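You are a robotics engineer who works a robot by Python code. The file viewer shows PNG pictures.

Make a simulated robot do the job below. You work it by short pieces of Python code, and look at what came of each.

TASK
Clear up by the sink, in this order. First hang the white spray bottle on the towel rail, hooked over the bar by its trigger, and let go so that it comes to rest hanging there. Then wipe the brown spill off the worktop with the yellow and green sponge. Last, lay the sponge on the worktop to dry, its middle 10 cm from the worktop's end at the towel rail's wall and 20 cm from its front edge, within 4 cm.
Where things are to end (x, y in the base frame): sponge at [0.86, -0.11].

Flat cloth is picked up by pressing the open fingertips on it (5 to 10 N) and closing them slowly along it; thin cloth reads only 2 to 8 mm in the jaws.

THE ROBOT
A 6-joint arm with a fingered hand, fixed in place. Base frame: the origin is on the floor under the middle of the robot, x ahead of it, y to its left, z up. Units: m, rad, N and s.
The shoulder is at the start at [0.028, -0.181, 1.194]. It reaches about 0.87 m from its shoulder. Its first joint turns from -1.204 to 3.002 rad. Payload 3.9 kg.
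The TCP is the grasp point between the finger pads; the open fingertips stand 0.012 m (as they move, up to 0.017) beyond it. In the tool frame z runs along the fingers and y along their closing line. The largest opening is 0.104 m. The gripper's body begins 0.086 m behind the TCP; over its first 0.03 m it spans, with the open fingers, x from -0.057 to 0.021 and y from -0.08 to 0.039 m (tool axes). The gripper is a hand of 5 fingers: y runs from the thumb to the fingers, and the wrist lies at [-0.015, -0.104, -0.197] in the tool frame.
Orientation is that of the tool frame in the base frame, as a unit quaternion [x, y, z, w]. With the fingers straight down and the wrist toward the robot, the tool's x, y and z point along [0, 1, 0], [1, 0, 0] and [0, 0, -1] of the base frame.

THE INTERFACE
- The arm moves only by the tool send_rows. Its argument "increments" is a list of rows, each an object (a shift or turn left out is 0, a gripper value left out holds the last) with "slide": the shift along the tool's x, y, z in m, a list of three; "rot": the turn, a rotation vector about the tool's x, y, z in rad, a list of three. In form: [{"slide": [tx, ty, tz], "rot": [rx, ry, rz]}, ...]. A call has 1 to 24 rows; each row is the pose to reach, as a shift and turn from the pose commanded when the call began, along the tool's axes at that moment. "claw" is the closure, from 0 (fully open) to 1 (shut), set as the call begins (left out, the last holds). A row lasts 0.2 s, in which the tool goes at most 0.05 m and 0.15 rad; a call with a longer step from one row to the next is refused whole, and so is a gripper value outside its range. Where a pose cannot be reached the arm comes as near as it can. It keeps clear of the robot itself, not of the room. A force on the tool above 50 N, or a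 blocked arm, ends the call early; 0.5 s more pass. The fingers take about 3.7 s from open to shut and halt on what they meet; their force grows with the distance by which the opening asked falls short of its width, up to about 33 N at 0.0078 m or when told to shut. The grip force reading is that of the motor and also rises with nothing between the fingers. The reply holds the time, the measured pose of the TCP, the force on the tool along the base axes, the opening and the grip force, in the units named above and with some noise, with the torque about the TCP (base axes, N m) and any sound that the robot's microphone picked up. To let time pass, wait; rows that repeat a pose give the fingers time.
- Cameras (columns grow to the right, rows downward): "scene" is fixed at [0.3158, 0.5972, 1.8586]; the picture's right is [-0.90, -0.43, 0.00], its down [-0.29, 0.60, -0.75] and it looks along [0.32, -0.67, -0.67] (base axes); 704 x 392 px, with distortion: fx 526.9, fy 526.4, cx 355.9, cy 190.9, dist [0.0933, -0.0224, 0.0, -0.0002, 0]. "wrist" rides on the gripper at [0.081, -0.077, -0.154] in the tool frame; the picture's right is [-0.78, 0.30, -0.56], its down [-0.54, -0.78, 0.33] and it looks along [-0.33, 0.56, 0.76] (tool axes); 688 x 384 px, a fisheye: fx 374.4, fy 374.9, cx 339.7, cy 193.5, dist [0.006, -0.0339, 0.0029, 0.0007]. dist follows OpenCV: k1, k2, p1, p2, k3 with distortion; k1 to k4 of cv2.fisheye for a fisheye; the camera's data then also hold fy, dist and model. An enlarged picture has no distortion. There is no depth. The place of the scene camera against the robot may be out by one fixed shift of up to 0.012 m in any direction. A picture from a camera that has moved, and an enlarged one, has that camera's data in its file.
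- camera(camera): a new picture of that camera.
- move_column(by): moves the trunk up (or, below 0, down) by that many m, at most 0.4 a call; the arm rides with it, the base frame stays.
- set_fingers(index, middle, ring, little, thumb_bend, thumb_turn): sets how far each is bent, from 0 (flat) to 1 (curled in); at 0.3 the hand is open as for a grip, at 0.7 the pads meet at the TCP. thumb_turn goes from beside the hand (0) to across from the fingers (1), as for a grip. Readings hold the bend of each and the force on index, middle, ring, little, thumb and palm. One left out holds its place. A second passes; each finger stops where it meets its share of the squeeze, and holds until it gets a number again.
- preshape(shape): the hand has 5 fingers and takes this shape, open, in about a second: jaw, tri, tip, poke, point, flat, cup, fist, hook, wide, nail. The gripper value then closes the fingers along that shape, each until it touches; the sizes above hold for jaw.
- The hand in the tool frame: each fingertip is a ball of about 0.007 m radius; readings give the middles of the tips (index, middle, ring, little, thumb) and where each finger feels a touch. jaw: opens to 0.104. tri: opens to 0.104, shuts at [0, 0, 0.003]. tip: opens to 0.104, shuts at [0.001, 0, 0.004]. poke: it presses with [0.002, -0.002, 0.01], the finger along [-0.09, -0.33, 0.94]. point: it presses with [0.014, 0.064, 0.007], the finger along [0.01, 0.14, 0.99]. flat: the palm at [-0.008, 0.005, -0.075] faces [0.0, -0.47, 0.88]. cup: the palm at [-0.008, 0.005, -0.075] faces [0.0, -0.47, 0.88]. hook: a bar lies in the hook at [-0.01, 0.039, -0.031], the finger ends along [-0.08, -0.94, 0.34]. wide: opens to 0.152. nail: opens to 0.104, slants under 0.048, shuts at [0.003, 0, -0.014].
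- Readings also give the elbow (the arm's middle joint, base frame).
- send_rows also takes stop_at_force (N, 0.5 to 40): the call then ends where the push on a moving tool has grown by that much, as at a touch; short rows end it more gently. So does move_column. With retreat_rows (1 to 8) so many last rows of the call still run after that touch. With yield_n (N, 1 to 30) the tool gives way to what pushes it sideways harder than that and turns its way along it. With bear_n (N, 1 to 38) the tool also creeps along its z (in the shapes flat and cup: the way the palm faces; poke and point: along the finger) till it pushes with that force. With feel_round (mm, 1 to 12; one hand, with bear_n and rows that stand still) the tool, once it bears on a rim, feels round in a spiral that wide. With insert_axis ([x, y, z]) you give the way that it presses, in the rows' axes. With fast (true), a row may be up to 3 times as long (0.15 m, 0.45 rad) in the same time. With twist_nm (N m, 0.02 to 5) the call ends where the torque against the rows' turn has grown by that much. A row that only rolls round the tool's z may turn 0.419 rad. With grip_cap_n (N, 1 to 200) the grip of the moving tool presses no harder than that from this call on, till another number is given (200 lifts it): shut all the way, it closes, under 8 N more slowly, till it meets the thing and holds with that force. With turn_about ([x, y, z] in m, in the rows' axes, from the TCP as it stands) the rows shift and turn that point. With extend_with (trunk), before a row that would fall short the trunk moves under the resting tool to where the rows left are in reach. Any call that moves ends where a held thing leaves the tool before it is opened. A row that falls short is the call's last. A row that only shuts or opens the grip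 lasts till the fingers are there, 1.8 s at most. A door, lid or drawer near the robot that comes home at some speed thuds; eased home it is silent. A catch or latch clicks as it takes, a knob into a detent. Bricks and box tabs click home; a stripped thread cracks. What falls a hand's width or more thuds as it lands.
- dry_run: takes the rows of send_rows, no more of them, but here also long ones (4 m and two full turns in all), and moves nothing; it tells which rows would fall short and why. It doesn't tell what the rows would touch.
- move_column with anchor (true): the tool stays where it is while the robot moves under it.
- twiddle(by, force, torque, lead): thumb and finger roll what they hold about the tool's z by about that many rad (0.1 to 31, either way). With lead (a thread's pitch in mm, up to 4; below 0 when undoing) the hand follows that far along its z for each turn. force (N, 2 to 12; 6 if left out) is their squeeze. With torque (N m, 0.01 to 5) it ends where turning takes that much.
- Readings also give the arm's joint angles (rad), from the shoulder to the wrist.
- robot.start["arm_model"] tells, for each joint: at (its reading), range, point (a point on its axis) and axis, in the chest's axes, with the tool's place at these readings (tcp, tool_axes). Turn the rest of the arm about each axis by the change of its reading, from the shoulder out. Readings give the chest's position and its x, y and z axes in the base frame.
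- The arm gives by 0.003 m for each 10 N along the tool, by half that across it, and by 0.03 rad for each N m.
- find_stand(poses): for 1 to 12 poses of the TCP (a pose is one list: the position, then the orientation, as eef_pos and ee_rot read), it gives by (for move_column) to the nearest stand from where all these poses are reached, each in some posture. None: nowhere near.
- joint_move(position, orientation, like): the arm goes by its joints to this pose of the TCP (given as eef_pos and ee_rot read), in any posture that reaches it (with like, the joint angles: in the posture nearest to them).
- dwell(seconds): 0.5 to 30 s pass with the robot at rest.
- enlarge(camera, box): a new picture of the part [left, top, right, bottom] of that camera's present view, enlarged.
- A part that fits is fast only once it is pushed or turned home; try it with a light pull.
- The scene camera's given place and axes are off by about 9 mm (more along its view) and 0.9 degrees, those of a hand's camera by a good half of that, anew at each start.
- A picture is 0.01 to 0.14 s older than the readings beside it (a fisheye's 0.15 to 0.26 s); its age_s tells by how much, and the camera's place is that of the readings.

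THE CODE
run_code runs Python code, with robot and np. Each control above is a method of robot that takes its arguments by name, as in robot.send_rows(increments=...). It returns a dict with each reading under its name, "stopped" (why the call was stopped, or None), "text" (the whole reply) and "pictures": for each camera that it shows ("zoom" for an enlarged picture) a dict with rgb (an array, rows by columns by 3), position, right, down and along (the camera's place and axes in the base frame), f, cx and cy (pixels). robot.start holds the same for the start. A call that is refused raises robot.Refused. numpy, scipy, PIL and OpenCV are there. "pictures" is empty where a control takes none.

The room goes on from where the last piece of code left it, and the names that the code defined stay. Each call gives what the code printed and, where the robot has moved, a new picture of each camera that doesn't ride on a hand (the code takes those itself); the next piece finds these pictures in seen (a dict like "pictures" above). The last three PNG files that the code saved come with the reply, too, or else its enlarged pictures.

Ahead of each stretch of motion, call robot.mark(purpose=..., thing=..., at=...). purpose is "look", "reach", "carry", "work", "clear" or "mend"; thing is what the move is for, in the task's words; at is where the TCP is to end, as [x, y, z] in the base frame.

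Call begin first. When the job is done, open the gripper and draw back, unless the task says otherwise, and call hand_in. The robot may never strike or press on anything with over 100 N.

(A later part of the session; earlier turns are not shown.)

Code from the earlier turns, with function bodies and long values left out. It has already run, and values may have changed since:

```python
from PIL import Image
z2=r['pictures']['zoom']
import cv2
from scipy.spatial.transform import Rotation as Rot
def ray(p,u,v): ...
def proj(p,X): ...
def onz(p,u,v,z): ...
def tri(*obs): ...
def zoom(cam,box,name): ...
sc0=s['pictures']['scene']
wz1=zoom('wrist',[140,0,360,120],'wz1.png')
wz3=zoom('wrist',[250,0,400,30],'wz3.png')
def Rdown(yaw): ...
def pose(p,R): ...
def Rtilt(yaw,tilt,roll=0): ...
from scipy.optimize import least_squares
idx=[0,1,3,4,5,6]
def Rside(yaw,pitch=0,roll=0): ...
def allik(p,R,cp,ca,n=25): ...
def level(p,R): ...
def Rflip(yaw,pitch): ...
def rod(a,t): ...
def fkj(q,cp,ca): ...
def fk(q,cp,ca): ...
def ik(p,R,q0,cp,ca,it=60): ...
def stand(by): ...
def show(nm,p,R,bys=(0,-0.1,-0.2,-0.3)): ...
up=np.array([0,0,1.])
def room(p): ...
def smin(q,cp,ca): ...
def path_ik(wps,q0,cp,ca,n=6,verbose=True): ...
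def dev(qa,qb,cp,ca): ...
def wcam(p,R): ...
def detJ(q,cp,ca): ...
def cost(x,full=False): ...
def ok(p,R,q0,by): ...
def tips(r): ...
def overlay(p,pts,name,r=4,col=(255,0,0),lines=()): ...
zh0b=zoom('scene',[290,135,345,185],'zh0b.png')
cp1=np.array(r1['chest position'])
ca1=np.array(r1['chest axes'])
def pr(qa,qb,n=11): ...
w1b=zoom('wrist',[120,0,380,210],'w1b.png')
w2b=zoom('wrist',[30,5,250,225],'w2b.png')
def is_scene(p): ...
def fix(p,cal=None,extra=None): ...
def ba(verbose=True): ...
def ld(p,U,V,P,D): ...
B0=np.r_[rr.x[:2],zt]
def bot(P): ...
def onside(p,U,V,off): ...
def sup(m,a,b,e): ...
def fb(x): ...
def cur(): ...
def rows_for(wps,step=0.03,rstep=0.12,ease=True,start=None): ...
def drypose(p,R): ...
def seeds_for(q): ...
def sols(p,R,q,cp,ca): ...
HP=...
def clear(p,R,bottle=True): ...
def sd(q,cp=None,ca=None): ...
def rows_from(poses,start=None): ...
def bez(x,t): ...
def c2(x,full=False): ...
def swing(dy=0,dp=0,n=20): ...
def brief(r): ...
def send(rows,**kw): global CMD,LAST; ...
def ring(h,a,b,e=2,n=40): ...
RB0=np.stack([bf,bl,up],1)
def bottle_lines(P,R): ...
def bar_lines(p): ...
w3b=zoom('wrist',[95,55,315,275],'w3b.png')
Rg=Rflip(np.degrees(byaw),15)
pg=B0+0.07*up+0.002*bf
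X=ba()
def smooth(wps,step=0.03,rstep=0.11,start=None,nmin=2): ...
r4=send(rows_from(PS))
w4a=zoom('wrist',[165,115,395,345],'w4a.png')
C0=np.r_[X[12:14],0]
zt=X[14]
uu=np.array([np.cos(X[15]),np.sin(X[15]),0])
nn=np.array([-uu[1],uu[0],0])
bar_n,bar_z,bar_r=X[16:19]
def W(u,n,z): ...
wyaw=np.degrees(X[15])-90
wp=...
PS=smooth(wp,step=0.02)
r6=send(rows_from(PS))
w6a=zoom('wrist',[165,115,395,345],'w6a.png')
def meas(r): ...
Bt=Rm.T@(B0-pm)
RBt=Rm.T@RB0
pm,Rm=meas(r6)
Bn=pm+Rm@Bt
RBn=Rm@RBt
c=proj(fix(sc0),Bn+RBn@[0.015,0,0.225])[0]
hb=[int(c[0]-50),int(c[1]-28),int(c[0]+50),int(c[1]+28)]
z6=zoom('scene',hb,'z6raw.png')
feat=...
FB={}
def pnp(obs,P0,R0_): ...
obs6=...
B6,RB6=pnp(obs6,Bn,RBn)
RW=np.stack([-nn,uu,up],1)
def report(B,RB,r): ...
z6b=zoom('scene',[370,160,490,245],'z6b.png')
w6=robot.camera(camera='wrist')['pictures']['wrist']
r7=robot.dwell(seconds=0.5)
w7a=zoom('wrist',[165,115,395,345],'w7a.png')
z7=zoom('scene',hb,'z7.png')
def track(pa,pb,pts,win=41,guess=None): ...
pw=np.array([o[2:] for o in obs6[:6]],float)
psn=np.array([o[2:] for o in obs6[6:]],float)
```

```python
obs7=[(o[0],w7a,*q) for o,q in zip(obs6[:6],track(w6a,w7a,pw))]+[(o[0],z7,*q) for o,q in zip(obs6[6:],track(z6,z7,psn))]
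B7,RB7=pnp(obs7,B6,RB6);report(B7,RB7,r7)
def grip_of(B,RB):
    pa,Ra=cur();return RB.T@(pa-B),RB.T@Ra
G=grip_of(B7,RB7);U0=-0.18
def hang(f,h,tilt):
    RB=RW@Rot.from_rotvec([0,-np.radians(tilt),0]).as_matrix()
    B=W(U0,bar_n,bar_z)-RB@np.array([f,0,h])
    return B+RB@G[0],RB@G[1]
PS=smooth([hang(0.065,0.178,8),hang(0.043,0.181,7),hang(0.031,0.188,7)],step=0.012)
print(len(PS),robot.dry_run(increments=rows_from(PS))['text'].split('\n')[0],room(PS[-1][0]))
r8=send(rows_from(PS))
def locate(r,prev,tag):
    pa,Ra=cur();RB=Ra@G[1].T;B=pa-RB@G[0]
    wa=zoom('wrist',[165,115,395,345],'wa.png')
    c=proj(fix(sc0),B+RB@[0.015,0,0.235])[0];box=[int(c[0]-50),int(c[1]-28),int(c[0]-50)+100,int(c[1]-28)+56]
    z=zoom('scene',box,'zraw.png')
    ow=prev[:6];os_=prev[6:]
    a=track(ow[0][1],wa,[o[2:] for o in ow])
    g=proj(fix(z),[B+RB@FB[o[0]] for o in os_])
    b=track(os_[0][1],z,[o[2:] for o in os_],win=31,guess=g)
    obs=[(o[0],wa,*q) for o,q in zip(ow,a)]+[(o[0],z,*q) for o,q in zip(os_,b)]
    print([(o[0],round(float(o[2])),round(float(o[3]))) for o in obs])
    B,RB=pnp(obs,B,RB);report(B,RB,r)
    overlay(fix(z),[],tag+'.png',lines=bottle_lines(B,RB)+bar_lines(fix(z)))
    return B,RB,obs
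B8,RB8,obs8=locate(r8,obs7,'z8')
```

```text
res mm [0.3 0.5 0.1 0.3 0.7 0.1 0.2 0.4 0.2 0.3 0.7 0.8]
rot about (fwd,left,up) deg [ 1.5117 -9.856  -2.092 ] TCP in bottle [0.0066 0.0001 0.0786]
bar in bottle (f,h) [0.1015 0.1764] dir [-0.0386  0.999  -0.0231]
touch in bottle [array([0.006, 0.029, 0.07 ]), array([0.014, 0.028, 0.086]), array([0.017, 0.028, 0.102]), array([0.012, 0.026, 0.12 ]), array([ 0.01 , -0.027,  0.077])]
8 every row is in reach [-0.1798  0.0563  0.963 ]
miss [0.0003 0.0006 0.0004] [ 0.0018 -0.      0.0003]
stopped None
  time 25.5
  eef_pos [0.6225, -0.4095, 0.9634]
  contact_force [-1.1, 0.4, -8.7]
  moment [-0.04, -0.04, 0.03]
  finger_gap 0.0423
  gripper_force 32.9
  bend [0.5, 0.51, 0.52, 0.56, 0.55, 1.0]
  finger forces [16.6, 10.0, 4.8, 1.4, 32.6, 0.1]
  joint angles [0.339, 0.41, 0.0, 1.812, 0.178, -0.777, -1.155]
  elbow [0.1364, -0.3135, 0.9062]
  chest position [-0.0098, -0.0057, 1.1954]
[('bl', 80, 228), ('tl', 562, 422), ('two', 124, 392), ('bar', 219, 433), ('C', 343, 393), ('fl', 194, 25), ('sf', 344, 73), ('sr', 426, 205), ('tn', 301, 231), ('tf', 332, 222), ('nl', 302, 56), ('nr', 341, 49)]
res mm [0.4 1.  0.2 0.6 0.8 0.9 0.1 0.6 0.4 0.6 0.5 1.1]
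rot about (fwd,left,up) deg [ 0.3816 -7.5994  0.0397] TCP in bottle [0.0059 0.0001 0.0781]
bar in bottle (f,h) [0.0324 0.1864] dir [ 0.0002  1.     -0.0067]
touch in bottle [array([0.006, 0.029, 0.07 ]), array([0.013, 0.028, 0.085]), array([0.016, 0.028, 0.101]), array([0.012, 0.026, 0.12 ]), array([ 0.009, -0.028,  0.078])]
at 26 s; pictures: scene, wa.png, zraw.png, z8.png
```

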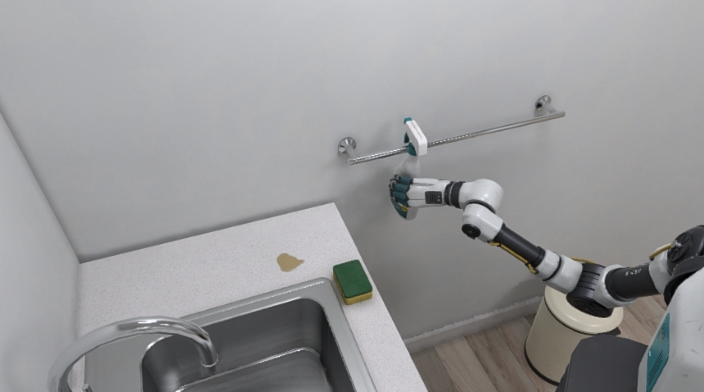

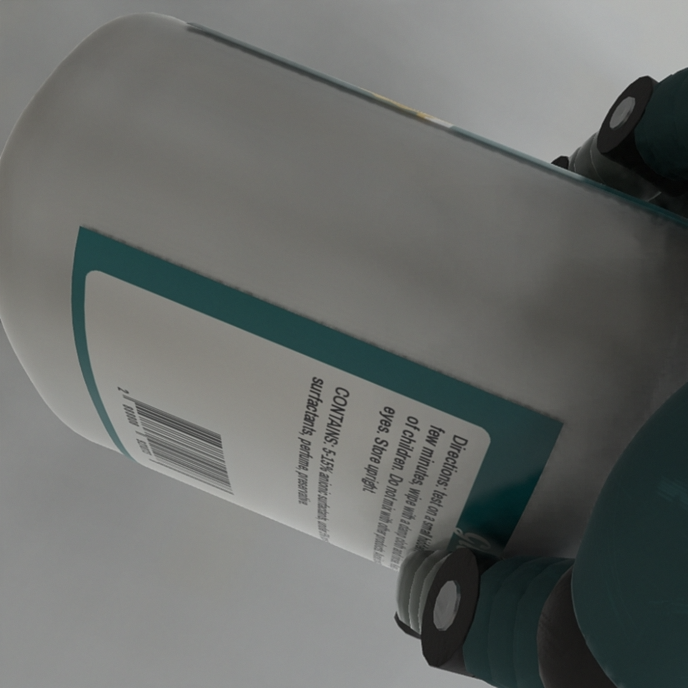

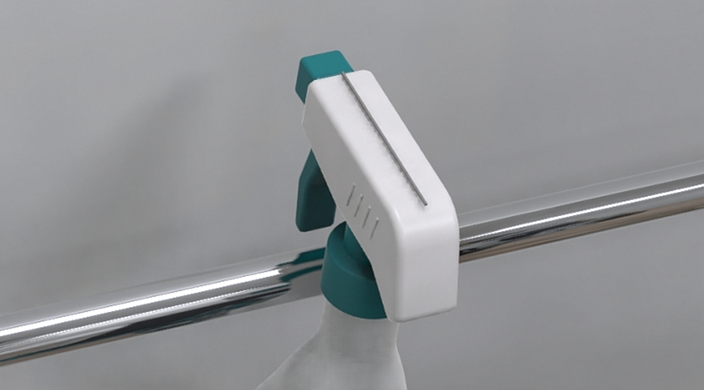

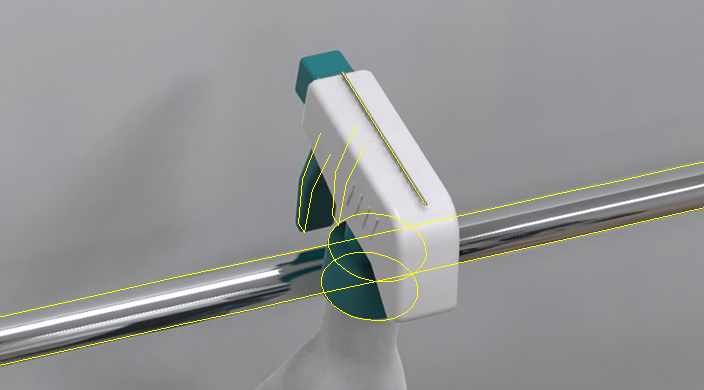

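```python
G=grip_of(B8,RB8)
path=[(0.0305,0.1885),(0.0282,0.192),(0.027,0.196),(0.0268,0.200),(0.027,0.204),(0.0275,0.208),(0.0277,0.212),(0.0277,0.216),(0.0275,0.220),(0.027,0.2235),(0.0264,0.2265),(0.026,0.229),(0.0255,0.231),(0.025,0.2325),(0.0248,0.2335)]
PS=[hang(f,h,7.6+0.6*(i+1)/len(path)) for i,(f,h) in enumerate(path)]
print(robot.dry_run(increments=rows_from(PS))['text'].split('\n')[0],room(PS[-1][0]))
robot.mark(purpose='carry',thing='white spray bottle',at=[float(v) for v in PS[-1][0]])
r9=send(rows_from(PS),stop_at_force=4);print(r9['text'])
B9,RB9,obs9=locate(r9,obs8,'z9')
```

```text
every row is in reach [-0.1806  0.0408  0.9174]
miss [-0.003   0.0047  0.0132] [0.0031 0.007  0.0005]
stopped stopped in row 11: the force on the tool changed by as much as was asked; the commanded pose now lies on the row's line, as far along as the tool got
  time 28.2
  eef_pos [0.6295, -0.4169, 0.9306]
  contact_force [0.6, 0.2, -5.5]
  moment [0.0, -0.1, -0.08]
  finger_gap 0.0423
  gripper_force 33.0
  bend [0.5, 0.51, 0.52, 0.56, 0.55, 1.0]
  finger forces [16.7, 10.0, 4.8, 1.6, 33.0, 0.0]
  joint angles [0.328, 0.394, 0.0, 1.719, 0.176, -0.682, -1.187]
  elbow [0.1349, -0.3087, 0.9064]
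  chest position [-0.0101, -0.0056, 1.1953]
time: 28.2
eef_pos: [0.6295, -0.4169, 0.9306]
ee_rot: [0.287, 0.755, -0.231, 0.543]
contact_force: [0.6, 0.2, -5.5]
moment: [0.0, -0.1, -0.08]
finger_gap: 0.0423
gripper_force: 33.0
shape: jaw
bend: [0.5, 0.51, 0.52, 0.56, 0.55, 1.0]
finger forces: [16.7, 10.0, 4.8, 1.6, 33.0, 0.0]
fingertips: [[0.0061, 0.0329, 0.0045], [-0.0108, 0.0322, 0.0053], [-0.027, 0.0307, -0.0001], [-0.0424, 0.0281, -0.012], [-0.0001, -0.0319, 0.0028]]
touch: [[0.0058, 0.0291, 0.0043], [-0.0112, 0.0279, 0.0038], [-0.0266, 0.0272, 0.0007], [-0.0413, 0.0243, -0.0119], [0.0005, -0.0277, 0.0031]]
joint angles: [0.328, 0.394, 0.0, 1.719, 0.176, -0.682, -1.187]
elbow: [0.1349, -0.3087, 0.9064]
joints allow a turn about the tool's z of: [0.349, -2.269]
trunk travel left (down, up): [-0.3, 0.157]
chest position: [-0.0101, -0.0056, 1.1953]
chest axes: [[0.9977, 0.0002, -0.0679], [0.0, 1.0, 0.0035], [0.0679, -0.0035, 0.9977]]
stopped in row 11: the force on the tool changed by as much as was asked; the commanded pose now lies on the row's line, as far along as the tool got
[('bl', 82, 228), ('tl', 562, 421), ('two', 126, 393), ('bar', 221, 434), ('C', 344, 392), ('fl', 196, 27), ('sf', 339, 74), ('sr', 419, 207), ('tn', 275, 240), ('tf', 338, 233), ('nl', 300, 57), ('nr', 338, 50)]
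res mm [0.9 1.3 0.5 0.8 0.9 2.1 1.8 1.8 9.2 5.8 1.9 2.4]
rot about (fwd,left,up) deg [-0.3305 -8.1869  1.1851] TCP in bottle [0.0079 0.0001 0.0765]
bar in bottle (f,h) [0.0301 0.2184] dir [0.021  0.9998 0.0043]
touch in bottle [array([0.009, 0.029, 0.069]), array([0.016, 0.028, 0.084]), array([0.02 , 0.028, 0.099]), array([0.015, 0.026, 0.118]), array([ 0.011, -0.028,  0.075])]
at 28 s; pictures: scene, wa.png, zraw.png, z9.png
```

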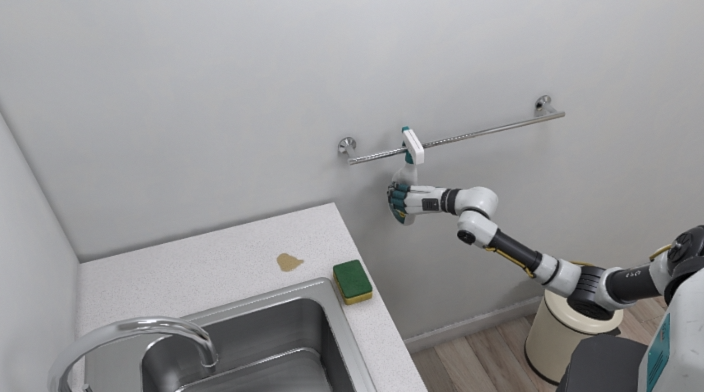

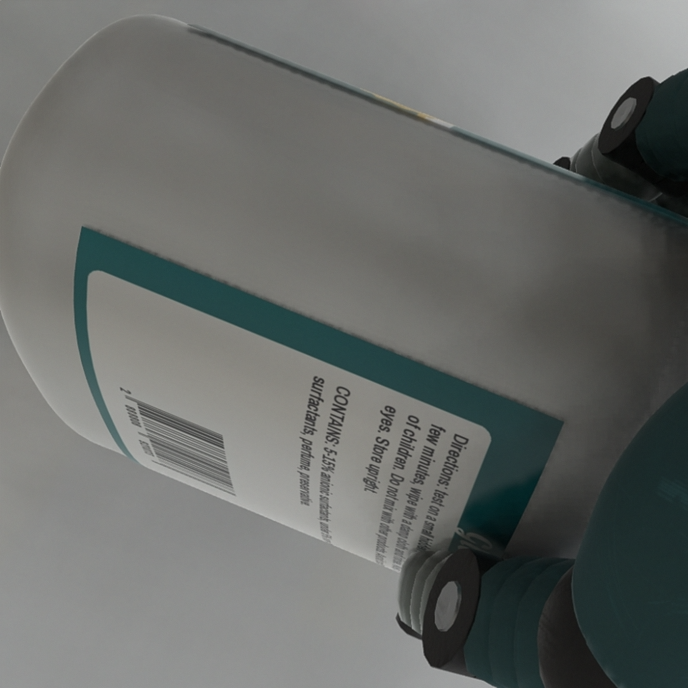

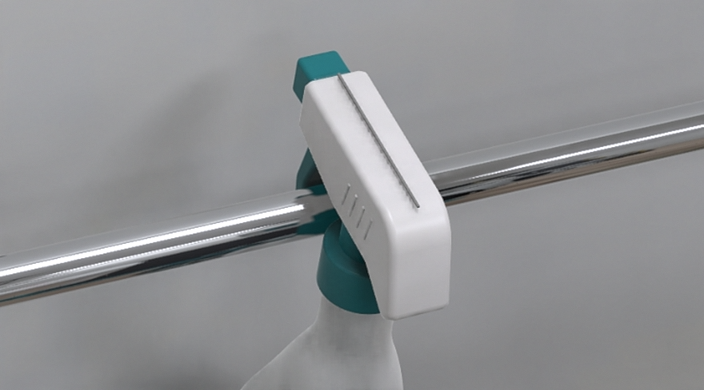

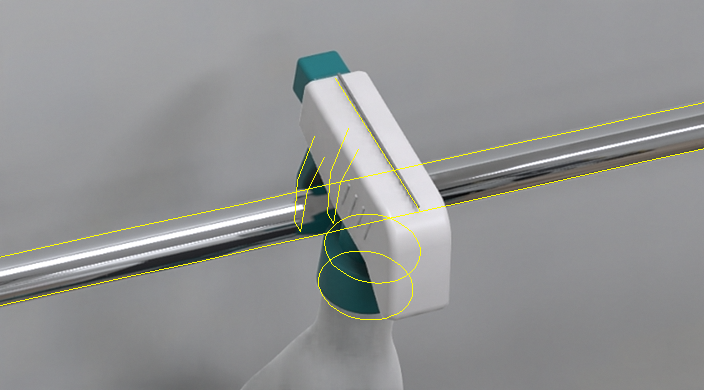

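```python
obs9=[o for o in obs9 if o[0] not in ('tn','tf')]
obs9[5]=('fl',obs9[5][1],189,23)
B9,RB9=pnp(obs9,B9,RB9);report(B9,RB9,r9)
r=robot.dwell(seconds=0.5);print(r['mean force'],r['moment'],r['eef_pos']);r10=r
z=zoom('scene',[385,130,440,170],'zraw.png')
c=proj(fix(z),B9+RB9@[0.028,0,0.22])[0].astype(int)
im=Image.fromarray(z['rgb']).crop((c[0]-90,c[1]-90,c[0]+90,c[1]+110)).resize((720,800),Image.LANCZOS)
im=Image.fromarray((255*(np.array(im)/255.)**0.7).astype(np.uint8));im.save('crop.png')
w=robot.camera(camera='wrist')['pictures']['wrist'];overlay(fix(w),[],'w.png',lines=bottle_lines(B9,RB9)+bar_lines(fix(w)))
```

```text
res mm [0.7 1.2 0.2 0.4 0.8 0.3 0.1 0.5 0.4 0.9]
rot about (fwd,left,up) deg [-0.2372 -8.0487 -0.3344] TCP in bottle [0.0066 0.0013 0.0766]
bar in bottle (f,h) [0.0285 0.2185] dir [-0.0055  1.      0.0045]
touch in bottle [array([0.007, 0.03 , 0.069]), array([0.014, 0.03 , 0.084]), array([0.018, 0.03 , 0.099]), array([0.013, 0.027, 0.118]), array([ 0.01 , -0.026,  0.076])]
[-0.08, 0.14, -5.8] [-0.06, -0.04, -0.04] [0.6293, -0.4165, 0.9308]
at 29 s; pictures: scene, zraw.png, crop.png, w.png
```

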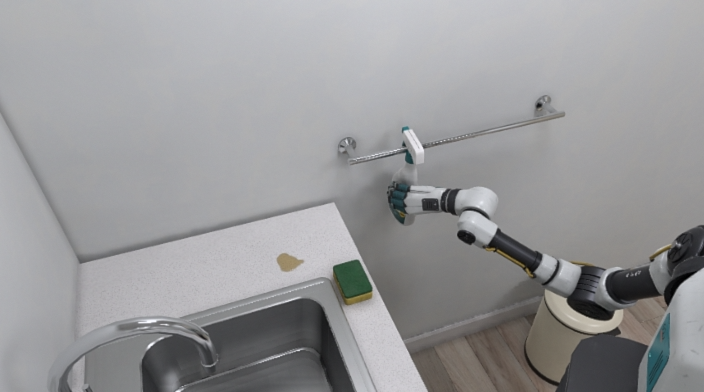

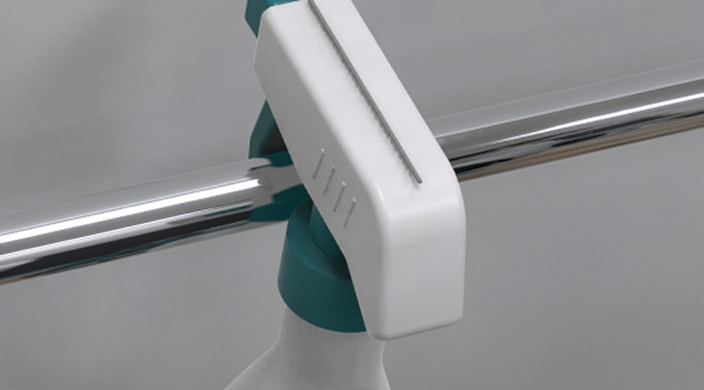

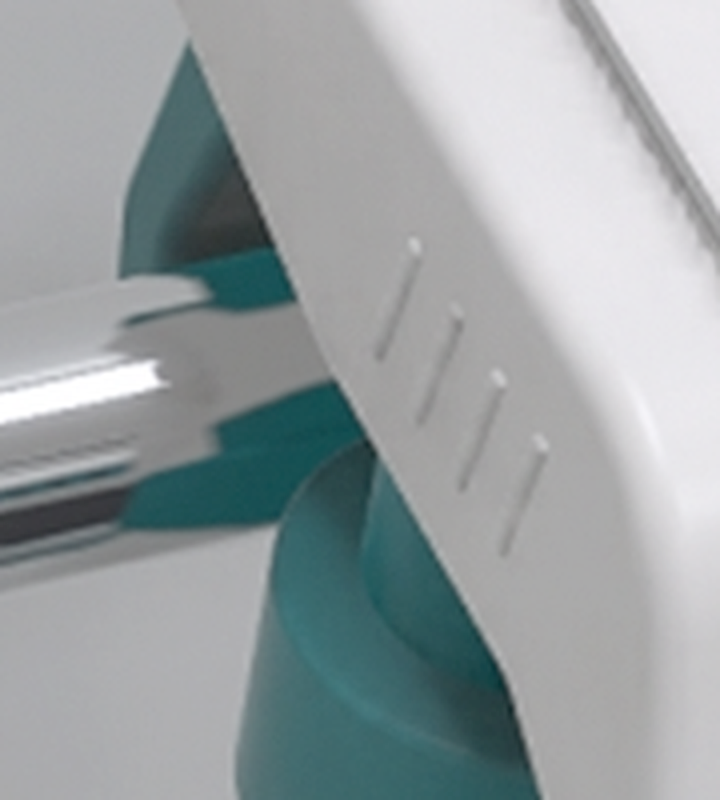

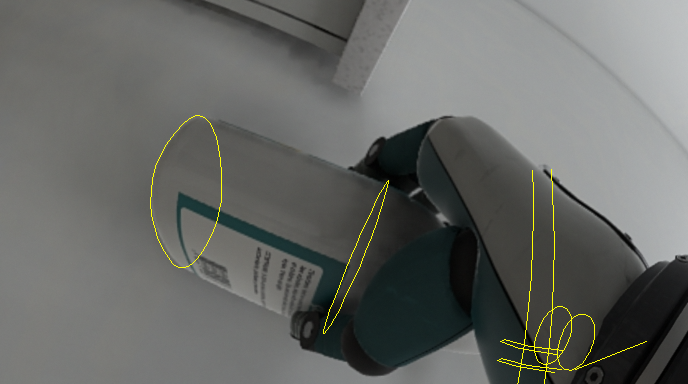

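```python
CMD=list(meas(r10));G=grip_of(B9,RB9)
U0=room(B9+RB9@[0.0285,0,0.2185])[0];print(U0)
path=[(0.0284,0.2187,8.5),(0.0283,0.219,9.0),(0.0282,0.2193,9.4),(0.028,0.2198,9.6)]+[(0.028-0.00016*i,0.2198+0.0007*i,9.6) for i in range(1,21)]
PS=[hang(*a) for a in path]
print(room(cur()[0]),room(PS[0][0]),room(PS[3][0]),room(PS[-1][0]))
r11=send(rows_from(PS),stop_at_force=5.5)
def locate(r,prev,tag):
    pa,Ra=cur();RB=Ra@G[1].T;B=pa-RB@G[0]
    wa=zoom('wrist',[165,115,395,345],'wa.png')
    c=proj(fix(sc0),B+RB@[0.015,0,0.235])[0];box=[int(c[0]-50),int(c[1]-28),int(c[0]-50)+100,int(c[1]-28)+56]
    z=zoom('scene',box,'zraw.png')
    ow=prev[:6];os_=prev[6:]
    a=track(ow[0][1],wa,[o[2:] for o in ow])
    g=proj(fix(z),[B+RB@FB[o[0]] for o in os_])
    b=track(os_[0][1],z,[o[2:] for o in os_],win=31,guess=g)
    obs=[(o[0],wa,*q) for o,q in zip(ow,a)]+[(o[0],z,*q) for o,q in zip(os_,b)]
    B,RB=pnp(obs,B,RB);report(B,RB,r)
    return B,RB,obs
B11,RB11,obs11=locate(r11,obs9,'z')
```

```text
-0.18012484138768114
[-0.1792  0.0467  0.9308] [-0.1787  0.0455  0.9306] [-0.1787  0.0422  0.9296] [-0.1787  0.0367  0.9164]
miss [-0.0052  0.003   0.0143] [-0.0001  0.0021 -0.0043]
stopped stopped in row 9: the force on the tool changed by as much as was asked; the commanded pose now lies on the row's line, as far along as the tool got
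  time 31.0
  eef_pos [0.6315, -0.4202, 0.9307]
  contact_force [0.1, 0.8, -1.9]
  moment [-0.07, -0.06, -0.05]
  finger_gap 0.0423
  gripper_force 33.3
  bend [0.5, 0.51, 0.52, 0.56, 0.55, 1.0]
  finger forces [16.7, 10.0, 5.1, 1.5, 32.8, 0.0]
  joint angles [0.328, 0.393, 0.0, 1.696, 0.169, -0.637, -1.197]
  elbow [0.1356, -0.3095, 0.9057]
  chest position [-0.0107, -0.0051, 1.1954]
res mm [0.5 0.8 0.2 0.3 0.7 0.1 0.2 0.4 0.4 0.8]
rot about (fwd,left,up) deg [ 0.188  -9.288  -0.4492] TCP in bottle [ 0.0059 -0.0001  0.0785]
bar in bottle (f,h) [0.0271 0.2205] dir [-0.0081  1.     -0.0026]
touch in bottle [array([0.006, 0.029, 0.07 ]), array([0.014, 0.028, 0.085]), array([0.016, 0.029, 0.102]), array([0.012, 0.026, 0.12 ]), array([ 0.01 , -0.028,  0.078])]
at 31 s; pictures: scene, wa.png, zraw.png
```

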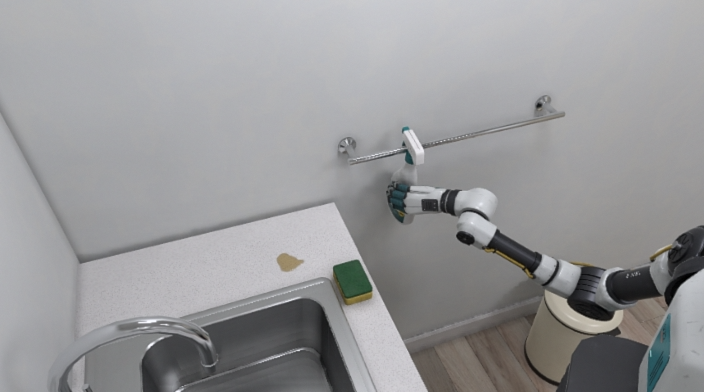

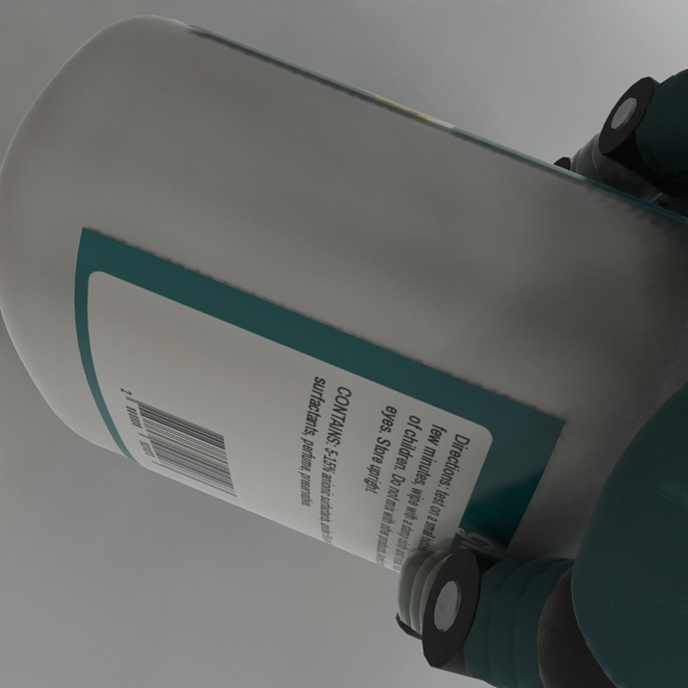

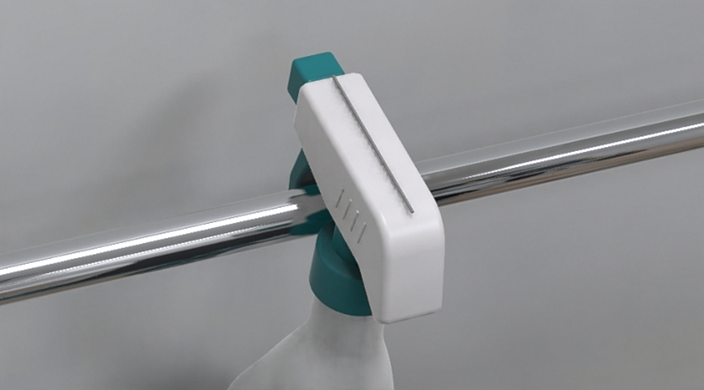

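```python
robot.mark(purpose='clear',thing='white spray bottle',at=[float(v) for v in W(-0.18,0.16,0.96)])
r12=send([{'slide':[0,0,0]}],claw=0.0);print(r12.get('mean force'))
B12,RB12,obs12=locate(r12,obs11,'z')
w=robot.camera(camera='wrist')['pictures']['wrist'];Image.fromarray(w['rgb']).save('w.png')
```

```text
miss [0.0001 0.0003 0.    ] [ 0.0035 -0.      0.0028]
stopped None
  time 33.4
  eef_pos [0.6316, -0.4199, 0.9307]
  contact_force [0.0, -0.6, 0.8]
  moment [0.0, 0.0, 0.02]
  finger_gap 0.0966
  gripper_force 0.1
  bend [0.31, 0.3, 0.3, 0.34, 0.34, 0.97]
  finger forces [0.0, 0.0, 0.1, 0.1, 0.0, 0.1]
  joint angles [0.328, 0.394, 0.0, 1.696, 0.173, -0.639, -1.201]
  elbow [0.1354, -0.3096, 0.9068]
  chest position [-0.0117, -0.0038, 1.195]
[0.11, -0.01, -0.34]
res mm [0.5 0.8 0.1 0.3 0.7 0.2 0.2 0.4 0.6 0.8]
rot about (fwd,left,up) deg [  0.3496 -10.3021  -1.3044] TCP in bottle [ 0.0034 -0.0005  0.0796]
bar in bottle (f,h) [0.0272 0.2212] dir [-0.0232  0.9997 -0.004 ]
touch in bottle []
at 34 s; pictures: scene, wa.png, zraw.png, w.png
```

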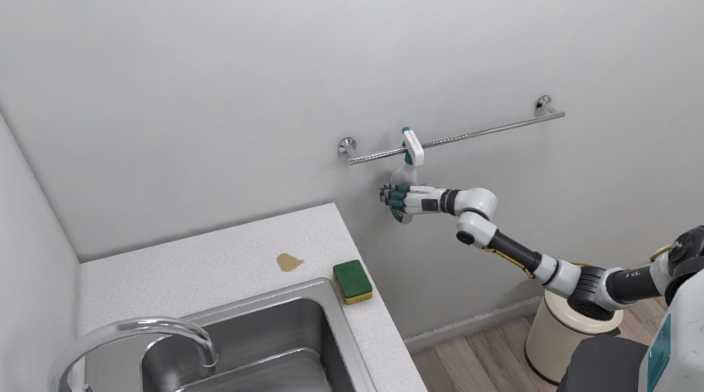

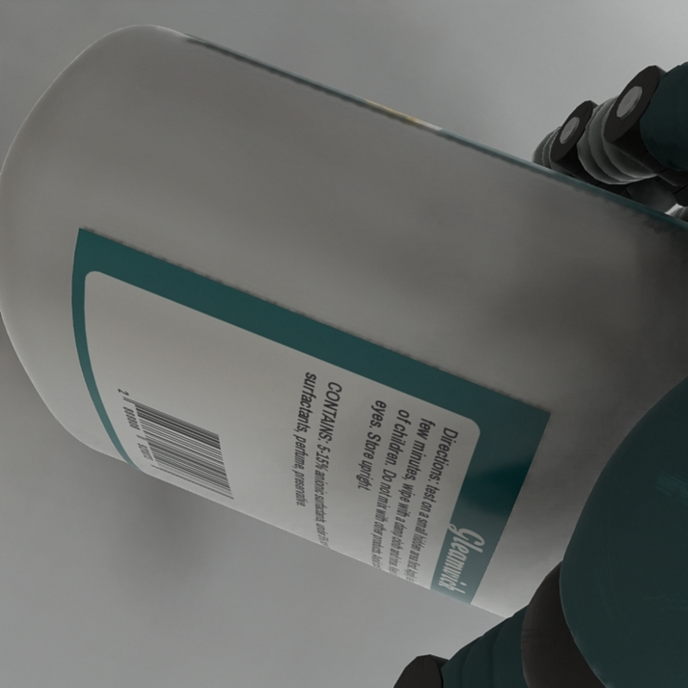

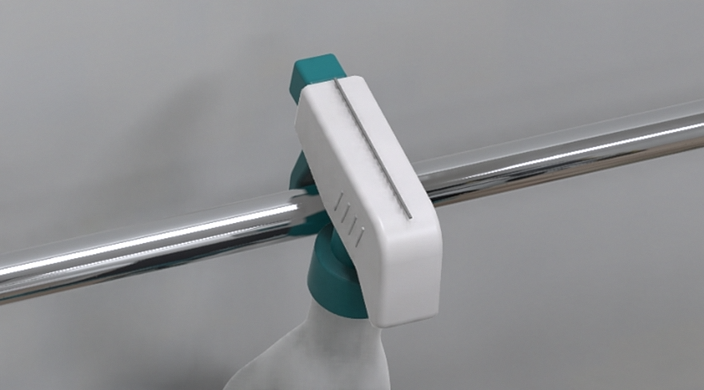

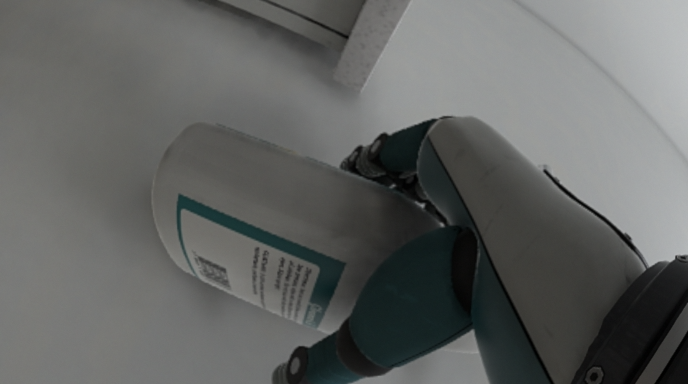

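```python
zs=zoom('scene',[315,250,390,310],'zs.png')
zp=zoom('scene',[240,225,360,295],'zp.png')
def mask_pts(p,fn):
    hsv=cv2.cvtColor(p['rgb'],cv2.COLOR_RGB2HSV).astype(int);m=fn(hsv[...,0],hsv[...,1],hsv[...,2]).astype(np.uint8)
    m=cv2.morphologyEx(m,cv2.MORPH_OPEN,np.ones((3,3),np.uint8))
    cs,_=cv2.findContours(m,cv2.RETR_EXTERNAL,cv2.CHAIN_APPROX_NONE);return sorted([c[:,0] for c in cs],key=lambda c:-cv2.contourArea(c))
green=lambda h,s,v:(h>55)&(h<80)&(s>70)
for p in (zs,z2,wz1):
  for zz in (0.936,0.940):
    c=mask_pts(p,green)[0];pf=fix(p);Q=room([onz(pf,*q,zz) for q in c[::3]])[:,:2]
    print(zz,np.round(np.hstack(cv2.minAreaRect((Q*1000).astype(np.float32))),1))
for n,a,b in [('sp1',(474,127),(321,374)),('sp2',(363,157),(286,266)),('sp3',(540,260),(124,362)),('sp4',(418,294),(92,242))]:
    print(n,room(tri((fix(z2),*a),(fix(wz1),*b))[0]))
brown=lambda h,s,v:(h>12)&(h<28)&(s>50)&(s<125)&(v>110)
for p in (zp,wz1):
    c=mask_pts(p,brown)[0];pf=fix(p);SP=room([onz(pf,*q,zt+0.001) for q in c[::3]])[:,:2];print('spill',SP.min(0),SP.max(0),SP.mean(0))
print('rim',room([onz(fix(wz1),*q,zt) for q in [(175,0),(262,262),(0,263),(88,273)]]),room([onz(fix(z2),*q,zt) for q in [(0,285),(310,205),(352,220),(428,388)]]))
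print('target',room([0.86,-0.11,zt]))
```

```text
0.936 [ 48.1 275.2  64.4  97.4   0.2]
0.94 [ 49.2 278.2  64.1  97.    0.2]
0.936 [ 48.  275.   64.1  97.    0.1]
0.94 [ 49.2 278.1  63.9  96.6   0.1]
0.936 [ 54.2 277.   95.3  68.8  90. ]
0.94 [ 50.8 278.7  94.3  68.2  90. ]
sp1 [0.0187 0.2331 0.9422]
sp2 [0.0809 0.2351 0.9458]
sp3 [0.0178 0.3263 0.9426]
sp4 [0.082  0.3253 0.9433]
spill [0.1322 0.1287] [0.1899 0.1861] [0.1651 0.1615]
spill [0.135  0.1306] [0.1925 0.1877] [0.1689 0.1624]
rim [[0.2983 0.2295 0.9095]
 [0.1152 0.229  0.9095]
 [0.0933 0.3588 0.9095]
 [0.0936 0.3215 0.9095]] [[0.2723 0.2236 0.9095]
 [0.1085 0.2274 0.9095]
 [0.0908 0.2443 0.9095]
 [0.0879 0.3558 0.9095]]
target [0.2005 0.1015 0.9095]
at 37 s; pictures: zs.png, zp.png
```

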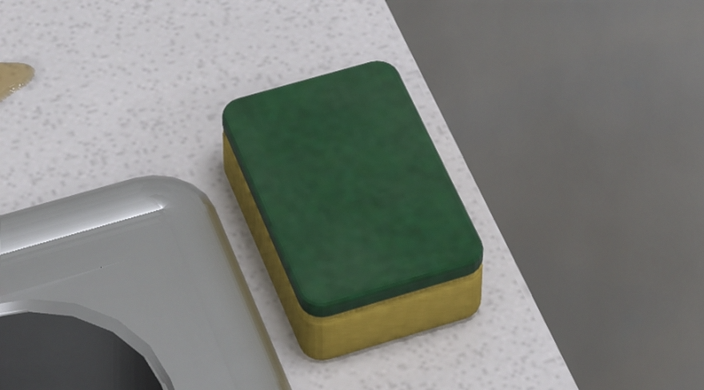

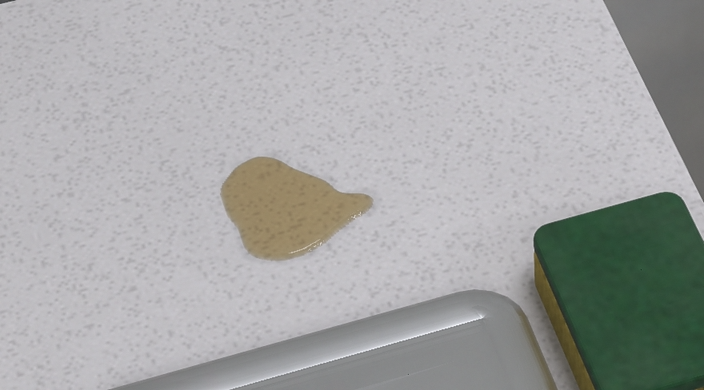

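```python
ryaw=np.degrees(X[15]);TAU,RHO=7,30
def Rs(yaw): return Rot.from_rotvec([0,0,np.radians(yaw-ryaw)]).as_matrix()@RS0
RS0=Rtilt(ryaw,0,RHO)@Rot.from_rotvec([-np.radians(TAU),0,0]).as_matrix()
tp=np.array([[0.0063,0.038,0.004],[-0.011,0.038,0.005],[-0.0275,0.038,0],[-0.0425,0.038,-0.012],[0,-0.038,0.003]])
print((tp@RS0.T@np.stack([uu,nn,up],1)).round(4))
psg=W(0.05,0.281,zt+0.022)
for by in (0,-0.1,-0.15,-0.2,-0.25,-0.3):
    cp,ca=stand(by);print(by)
    for nm,p,R in [('grasp',psg,RS0),('start',W(0.09,0.16,zt+0.05),Rs(-30)),('far',W(0.22,0.165,zt+0.022),Rs(-30)),('end',W(0.2005,0.1015,zt+0.022),Rs(-30))]:
        q,e=ik(p,R,np.array([1.1,0.1,0,1.3,0.8,-1.4,0]),cp,ca);P=fk(q,cp,ca)[2];print('   ',nm,q[idx].round(2),round(e,3),room(P[3]).round(2),room(P[5]).round(2))
print(drypose(W(0.2005,0.1015,zt+0.022),Rs(-30)))
print(drypose(W(0.22,0.165,zt+0.022),Rs(-30)))
print(proj(fix(sc0),[[0,0,1.2],[0,0,1.45],[0,0.15,1.2],[0,0,0.9],[0,0,0.3]]))
zb=zoom('scene',[500,220,704,392],'zb.png')
```

```text
[[ 0.0382  0.0051  0.0037]
 [ 0.0383 -0.0094 -0.0058]
 [ 0.0377 -0.0261 -0.0097]
 [ 0.0363 -0.0451 -0.0069]
 [-0.0374  0.0038 -0.0066]]
0
    grasp [ 0.97  0.06  1.13  0.9  -1.66 -0.34] 0.0 [-0.26  0.43  1.01] [-0.08  0.18  1.08]
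    start [ 0.91 -0.15  1.18 -0.2  -1.13  0.8 ] 0.0 [-0.22  0.49  1.  ] [-0.04  0.26  1.11]
    far [ 1.17 -0.25  0.54 -0.33 -0.79  1.01] 0.021 [-0.17  0.48  1.08] [0.05 0.27 1.09]
    end [ 1.15 -0.15  0.62 -0.22 -0.81  0.91] 0.043 [-0.19  0.46  1.07] [0.02 0.23 1.09]
-0.1
    grasp [ 1.02  0.08  1.39  0.96 -1.85 -0.1 ] 0.0 [-0.24  0.4   0.93] [-0.08  0.18  1.08]
    start [ 1.01 -0.16  1.37 -0.2  -1.41  0.76] 0.0 [-0.18  0.46  0.93] [-0.04  0.26  1.11]
    far [ 1.31 -0.27  0.57 -0.36 -0.96  1.03] 0.0 [-0.14  0.46  1.02] [0.09 0.26 1.08]
    end [ 1.73 -0.16  0.03 -0.29 -0.5   1.09] 0.008 [-0.16  0.43  1.15] [0.05 0.2  1.18]
-0.15
    grasp [ 1.06  0.09  1.49  1.01 -1.93  0.02] 0.0 [-0.22  0.38  0.89] [-0.08  0.18  1.08]
    start [ 1.07 -0.17  1.44 -0.21 -1.55  0.75] 0.0 [-0.16  0.44  0.89] [-0.04  0.26  1.11]
    far [ 1.3  -0.29  0.76 -0.34 -1.14  0.97] 0.0 [-0.12  0.46  0.97] [0.09 0.26 1.08]
    end [ 1.45 -0.17  0.48 -0.22 -0.98  0.93] 0.0 [-0.14  0.42  1.01] [0.07 0.2  1.08]
-0.2
    grasp [ 1.13  0.1   1.56  1.07 -2.01  0.14] 0.0 [-0.21  0.36  0.86] [-0.08  0.18  1.08]
    start [ 1.15 -0.18  1.48 -0.21 -1.67  0.73] 0.0 [-0.14  0.42  0.87] [-0.04  0.26  1.11]
    far [ 1.34 -0.3   0.87 -0.33 -1.28  0.93] 0.0 [-0.11  0.45  0.93] [0.09 0.26 1.08]
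    end [ 1.44 -0.18  0.66 -0.21 -1.16  0.89] 0.0 [-0.12  0.41  0.96] [0.07 0.2  1.08]
-0.25
    grasp [ 1.2   0.12  1.62  1.14 -2.01  0.27] 0.025 [-0.19  0.34  0.83] [-0.08  0.18  1.08]
    start [ 1.25 -0.18  1.5  -0.22 -1.79  0.73] 0.0 [-0.12  0.4   0.85] [-0.04  0.26  1.11]
    far [ 1.39 -0.31  0.95 -0.32 -1.41  0.91] 0.0 [-0.09  0.43  0.9 ] [0.09 0.26 1.08]
    end [ 1.48 -0.19  0.78 -0.2  -1.31  0.87] 0.0 [-0.11  0.4   0.92] [0.07 0.2  1.08]
-0.3
    grasp [ 1.3   0.13  1.64  1.22 -2.01  0.39] 0.045 [-0.17  0.31  0.81] [-0.08  0.18  1.08]
    start [ 1.36 -0.18  1.5  -0.22 -1.9   0.72] 0.0 [-0.1   0.38  0.83] [-0.04  0.26  1.11]
    far [ 1.46 -0.32  0.99 -0.31 -1.52  0.9 ] 0.0 [-0.07  0.42  0.87] [0.09 0.26 1.08]
    end [ 1.54 -0.19  0.84 -0.2  -1.43  0.86] 0.0 [-0.09  0.38  0.89] [0.07 0.2  1.08]
would fall short: row 1 (row 1: the arm is stretched; short by 0.061 m and 0.332 rad; the last pose is in reach with the trunk moved by -0.15 m; with extend_with the robot looks for a place from which the rows are in reach)
would fall short: row 1 (row 1: the arm is stretched; short by 0.027 m and 0.122 rad; the last pose is in reach with the trunk moved by -0.15 m; with extend_with the robot looks for a place from which the rows are in reach)
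[[747.955  363.8125]
 [870.3877 235.2891]
 [760.4776 472.2968]
 [662.3856 457.5367]
 [570.1286 563.3727]]
at 39 s; pictures: scene, zb.png
```

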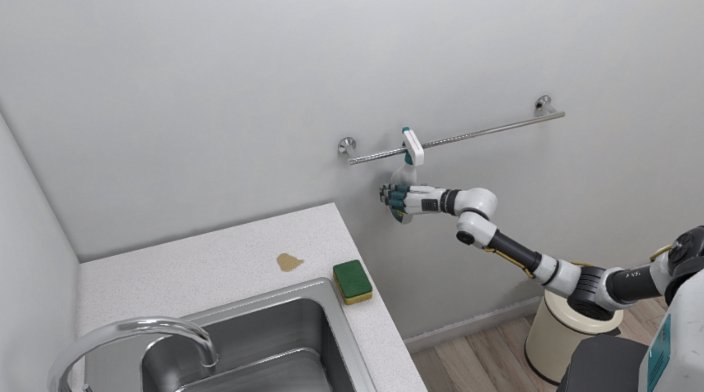

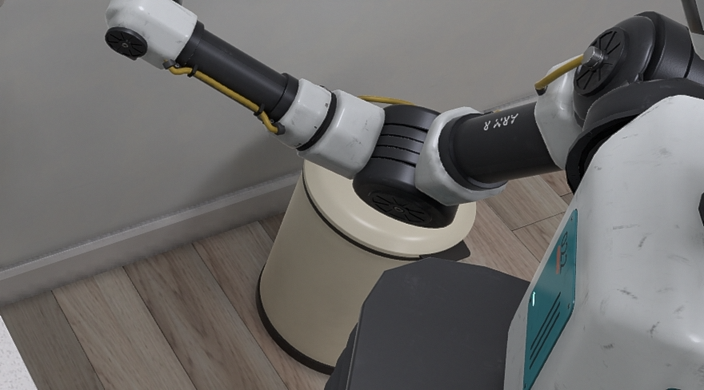

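```python
for uv in [(385,272),(430,258),(355,325),(325,385)]:
    o,d=ray(fix(zb),*uv);print([(o+d*(y-o[1])/d[1]).round(2) for y in (-0.08,-0.12,-0.16)])
pa,Ra=cur()
Rr=lambda rho,tau=0:Rtilt(ryaw,0,rho)@Rot.from_rotvec([-np.radians(tau),0,0]).as_matrix()
phov=psg+0.06*up-0.012*nn
wp=[(pa+0.05*nn+0.008*up,Ra),(W(-0.165,0.15,0.96),Rr(-68)),(W(-0.08,0.225,1.0),Rr(-25,3)),(W(0.01,0.26,1.005),Rr(15,6)),(phov,RS0)]
PS=smooth(wp,step=0.03,rstep=0.115)
print(len(PS),robot.dry_run(increments=rows_from(PS))['text'])
q=np.array(r12['joint angles'])
for p,R in PS:
    q,e=ik(p,R,q,cp1,ca1);Wp=(p+HP[:,:3]@R.T-B12)@RB12
    db=(np.hypot(np.maximum(np.abs(Wp[:,0])-0.023,0),Wp[:,1])-0.03-HP[:,3]).min()
    print(room(p).round(3),q[idx].round(2),round(sd(q),3),'bar,top',clear(p,R)[:2].round(3),'bottle',round(db,3))
```

```text
[array([ 0.17, -0.08,  1.02]), array([ 0.16, -0.12,  0.97]), array([ 0.15, -0.16,  0.92])]
[array([ 0.15, -0.08,  1.06]), array([ 0.13, -0.12,  1.01]), array([ 0.12, -0.16,  0.96])]
[array([ 0.17, -0.08,  0.94]), array([ 0.16, -0.12,  0.89]), array([ 0.15, -0.16,  0.83])]
[array([ 0.17, -0.08,  0.84]), array([ 0.16, -0.12,  0.78]), array([ 0.15, -0.16,  0.72])]
21 every row is in reach
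fingertips at the last pose, as now bent (base frame): [[0.671, -0.054, 0.998], [0.682, -0.064, 0.988], [0.694, -0.076, 0.983], [0.705, -0.095, 0.991], [0.588, -0.136, 0.983]]
[-0.181  0.053  0.932] [ 0.3   0.39  1.73  0.15 -0.64 -1.18] -0.11 bar,top [0.083 0.113] bottle -0.005
[-0.181  0.074  0.935] [ 0.25  0.37  1.81  0.11 -0.68 -1.15] -0.115 bar,top [0.092 0.114] bottle 0.013
[-0.179  0.103  0.942] [ 0.21  0.33  1.91  0.05 -0.75 -1.12] -0.12 bar,top [0.099 0.112] bottle 0.024
[-0.172  0.131  0.952] [ 0.21  0.26  2.    0.01 -0.87 -1.11] -0.116 bar,top [0.108 0.109] bottle 0.036
[-0.163  0.155  0.962] [ 0.24  0.18  2.08 -0.01 -1.   -1.12] -0.109 bar,top [0.118 0.104] bottle 0.048
[-0.152  0.174  0.971] [ 0.3   0.12  2.12  0.02 -1.19 -1.11] -0.101 bar,top [0.127 0.098] bottle 0.059
[-0.14   0.189  0.979] [ 0.37  0.08  2.14  0.04 -1.35 -1.09] -0.096 bar,top [0.133 0.093] bottle 0.069
[-0.128  0.2    0.985] [ 0.45  0.06  2.13  0.07 -1.49 -1.04] -0.094 bar,top [0.138 0.088] bottle 0.077
[-0.114  0.209  0.99 ] [ 0.52  0.04  2.1   0.12 -1.61 -0.97] -0.094 bar,top [0.141 0.084] bottle 0.085
[-0.101  0.216  0.994] [ 0.6   0.04  2.05  0.18 -1.7  -0.9 ] -0.095 bar,top [0.143 0.081] bottle 0.092
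[-0.087  0.222  0.998] [ 0.66  0.05  1.99  0.25 -1.77 -0.82] -0.098 bar,top [0.144 0.08 ] bottle 0.094
[-0.073  0.228  1.002] [ 0.72  0.05  1.93  0.32 -1.82 -0.73] -0.102 bar,top [0.146 0.081] bottle 0.077
[-0.06   0.234  1.005] [ 0.77  0.06  1.87  0.4  -1.86 -0.64] -0.108 bar,top [0.145 0.085] bottle 0.061
[-0.046  0.24   1.007] [ 0.82  0.07  1.79  0.48 -1.88 -0.56] -0.115 bar,top [0.145 0.088] bottle 0.046
[-0.032  0.246  1.009] [ 0.86  0.08  1.72  0.57 -1.88 -0.48] -0.123 bar,top [0.145 0.091] bottle 0.033
[-0.017  0.251  1.009] [ 0.9   0.08  1.63  0.65 -1.88 -0.41] -0.129 bar,top [0.14 0.09] bottle 0.023
[-0.002  0.256  1.007] [ 0.94  0.09  1.54  0.72 -1.86 -0.35] -0.124 bar,top [0.136 0.088] bottle 0.017
[0.014 0.261 1.004] [ 0.98  0.09  1.43  0.79 -1.83 -0.31] -0.114 bar,top [0.121 0.083] bottle 0.015
[0.031 0.265 0.999] [ 1.02  0.09  1.3   0.86 -1.79 -0.28] -0.101 bar,top [0.101 0.074] bottle 0.018
[0.044 0.268 0.994] [ 1.05  0.08  1.2   0.9  -1.75 -0.27] -0.089 bar,top [0.085 0.068] bottle 0.024
[0.05  0.269 0.991] [ 1.07  0.08  1.14  0.92 -1.73 -0.27] -0.083 bar,top [0.078 0.064] bottle 0.027
at 41 s; pictures: scene
```

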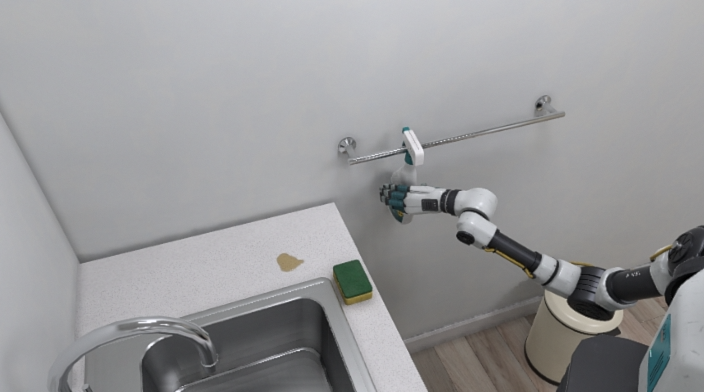

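```python
cloud=np.vstack([ring(h,a,b,2.4,16) for h,a,b in [(0,.052,.03),(.04,.053,.031),(.08,.054,.031),(.11,.054,.031),(.14,.042,.026),(.17,.025,.018),(.2,.017,.017)]]+[np.array([[f,l,h] for f in (-0.042,-0.02,0,0.03,0.063) for l in (-.014,.014) for h in (0.228,0.25,0.27)])])
BC=B12+cloud@RB12.T
def armsph(q,cp,ca):
    p,R,P,A=fkj(q,cp,ca);w=P[5];w2=w-0.062*A[5];S=[(w,0.055),(w2,0.055),(w2-0.02*A[5],0.048),(P[3],0.08)]
    S+=[(w2-t*A[4],0.042) for t in np.arange(0.05,0.28,0.03)]+[(w+t*A[6],0.04) for t in (0.04,0.08)]
    S+=[(p+R@h[:3],h[3]) for h in np.delete(HP,11,0)]
    return np.array([a for a,b in S]),np.array([b for a,b in S])
def armclear(q,cp,ca):
    c,r_=armsph(q,cp,ca);Q=room(c)
    db=(np.linalg.norm(c[:,None]-BC[None],axis=2).min(1)-r_).min()
    dbar=(np.sqrt(np.maximum(Q[:,0]+0.025,0)**2+(Q[:,1]-bar_n)**2+(Q[:,2]-bar_z)**2)-r_).min()
    dtop=(np.hypot(np.maximum(-Q[:,0],0),np.maximum(Q[:,2]-zt,0))-r_)[:14].min()
    return np.array([db,dbar,dtop]).round(3)
q=np.array(r12['joint angles'])
for p,R in PS[::2]+[(psg,RS0)]:
    q,e=ik(p,R,q,cp1,ca1);print(room(p).round(3),armclear(q,cp1,ca1))
```

```text
[-0.181  0.053  0.932] [0.011 0.083 0.195]
[-0.179  0.103  0.942] [0.027 0.099 0.197]
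[-0.163  0.155  0.962] [0.051 0.118 0.197]
[-0.14   0.189  0.979] [0.079 0.133 0.215]
[-0.114  0.209  0.99 ] [0.098 0.141 0.218]
[-0.087  0.222  0.998] [0.106 0.144 0.218]
[-0.06   0.234  1.005] [0.101 0.146 0.21 ]
[-0.032  0.246  1.009] [0.093 0.145 0.205]
[-0.002  0.256  1.007] [0.069 0.139 0.192]
[0.031 0.265 0.999] [0.05  0.106 0.163]
[0.05  0.269 0.991] [0.048 0.083 0.145]
[0.05  0.281 0.931] [0.051 0.077 0.085]
at 41 s; pictures: none, as the robot has not moved
```

```python
robot.mark(purpose='reach',thing='yellow and green sponge',at=[float(v) for v in psg])
r13=send(rows_from(PS))
def box_lines(c,R,hx=0.0315,hy=0.046,h=0.033):
    L=[]
    for z in (0,h): L.append(c+np.array([[hx,hy,z],[-hx,hy,z],[-hx,-hy,z],[hx,-hy,z],[hx,hy,z]])@R.T)
    return [np.vstack([np.linspace(a,b,6) for a,b in zip(l,l[1:])]) for l in L]
RR_=np.stack([uu,nn,up],1)
w13=robot.camera(camera='wrist')['pictures']['wrist'];overlay(fix(w13),[],'w.png',lines=box_lines(W(0.05,0.279,zt),RR_))
z=zoom('scene',[290,110,530,320],'z.png')
```

```text
miss [-0.0021 -0.0022  0.0002] [ 0.0014 -0.0017  0.0064]
stopped None
  time 46.3
  eef_pos [0.6331, -0.0994, 0.9917]
  contact_force [0.6, -0.6, 0.1]
  moment [0.03, 0.0, 0.0]
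  finger_gap 0.0966
  gripper_force 0.1
  bend [0.31, 0.3, 0.3, 0.31, 0.34, 0.97]
  finger forces [0.0, 0.1, 0.0, 0.0, 0.0, 0.2]
  joint angles [1.066, 0.082, 0.0, 1.157, 0.927, -1.745, -0.265]
  elbow [0.3203, -0.2088, 1.0426]
  chest position [-0.0096, -0.0032, 1.1956]
at 47 s; pictures: scene, w.png, z.png
```

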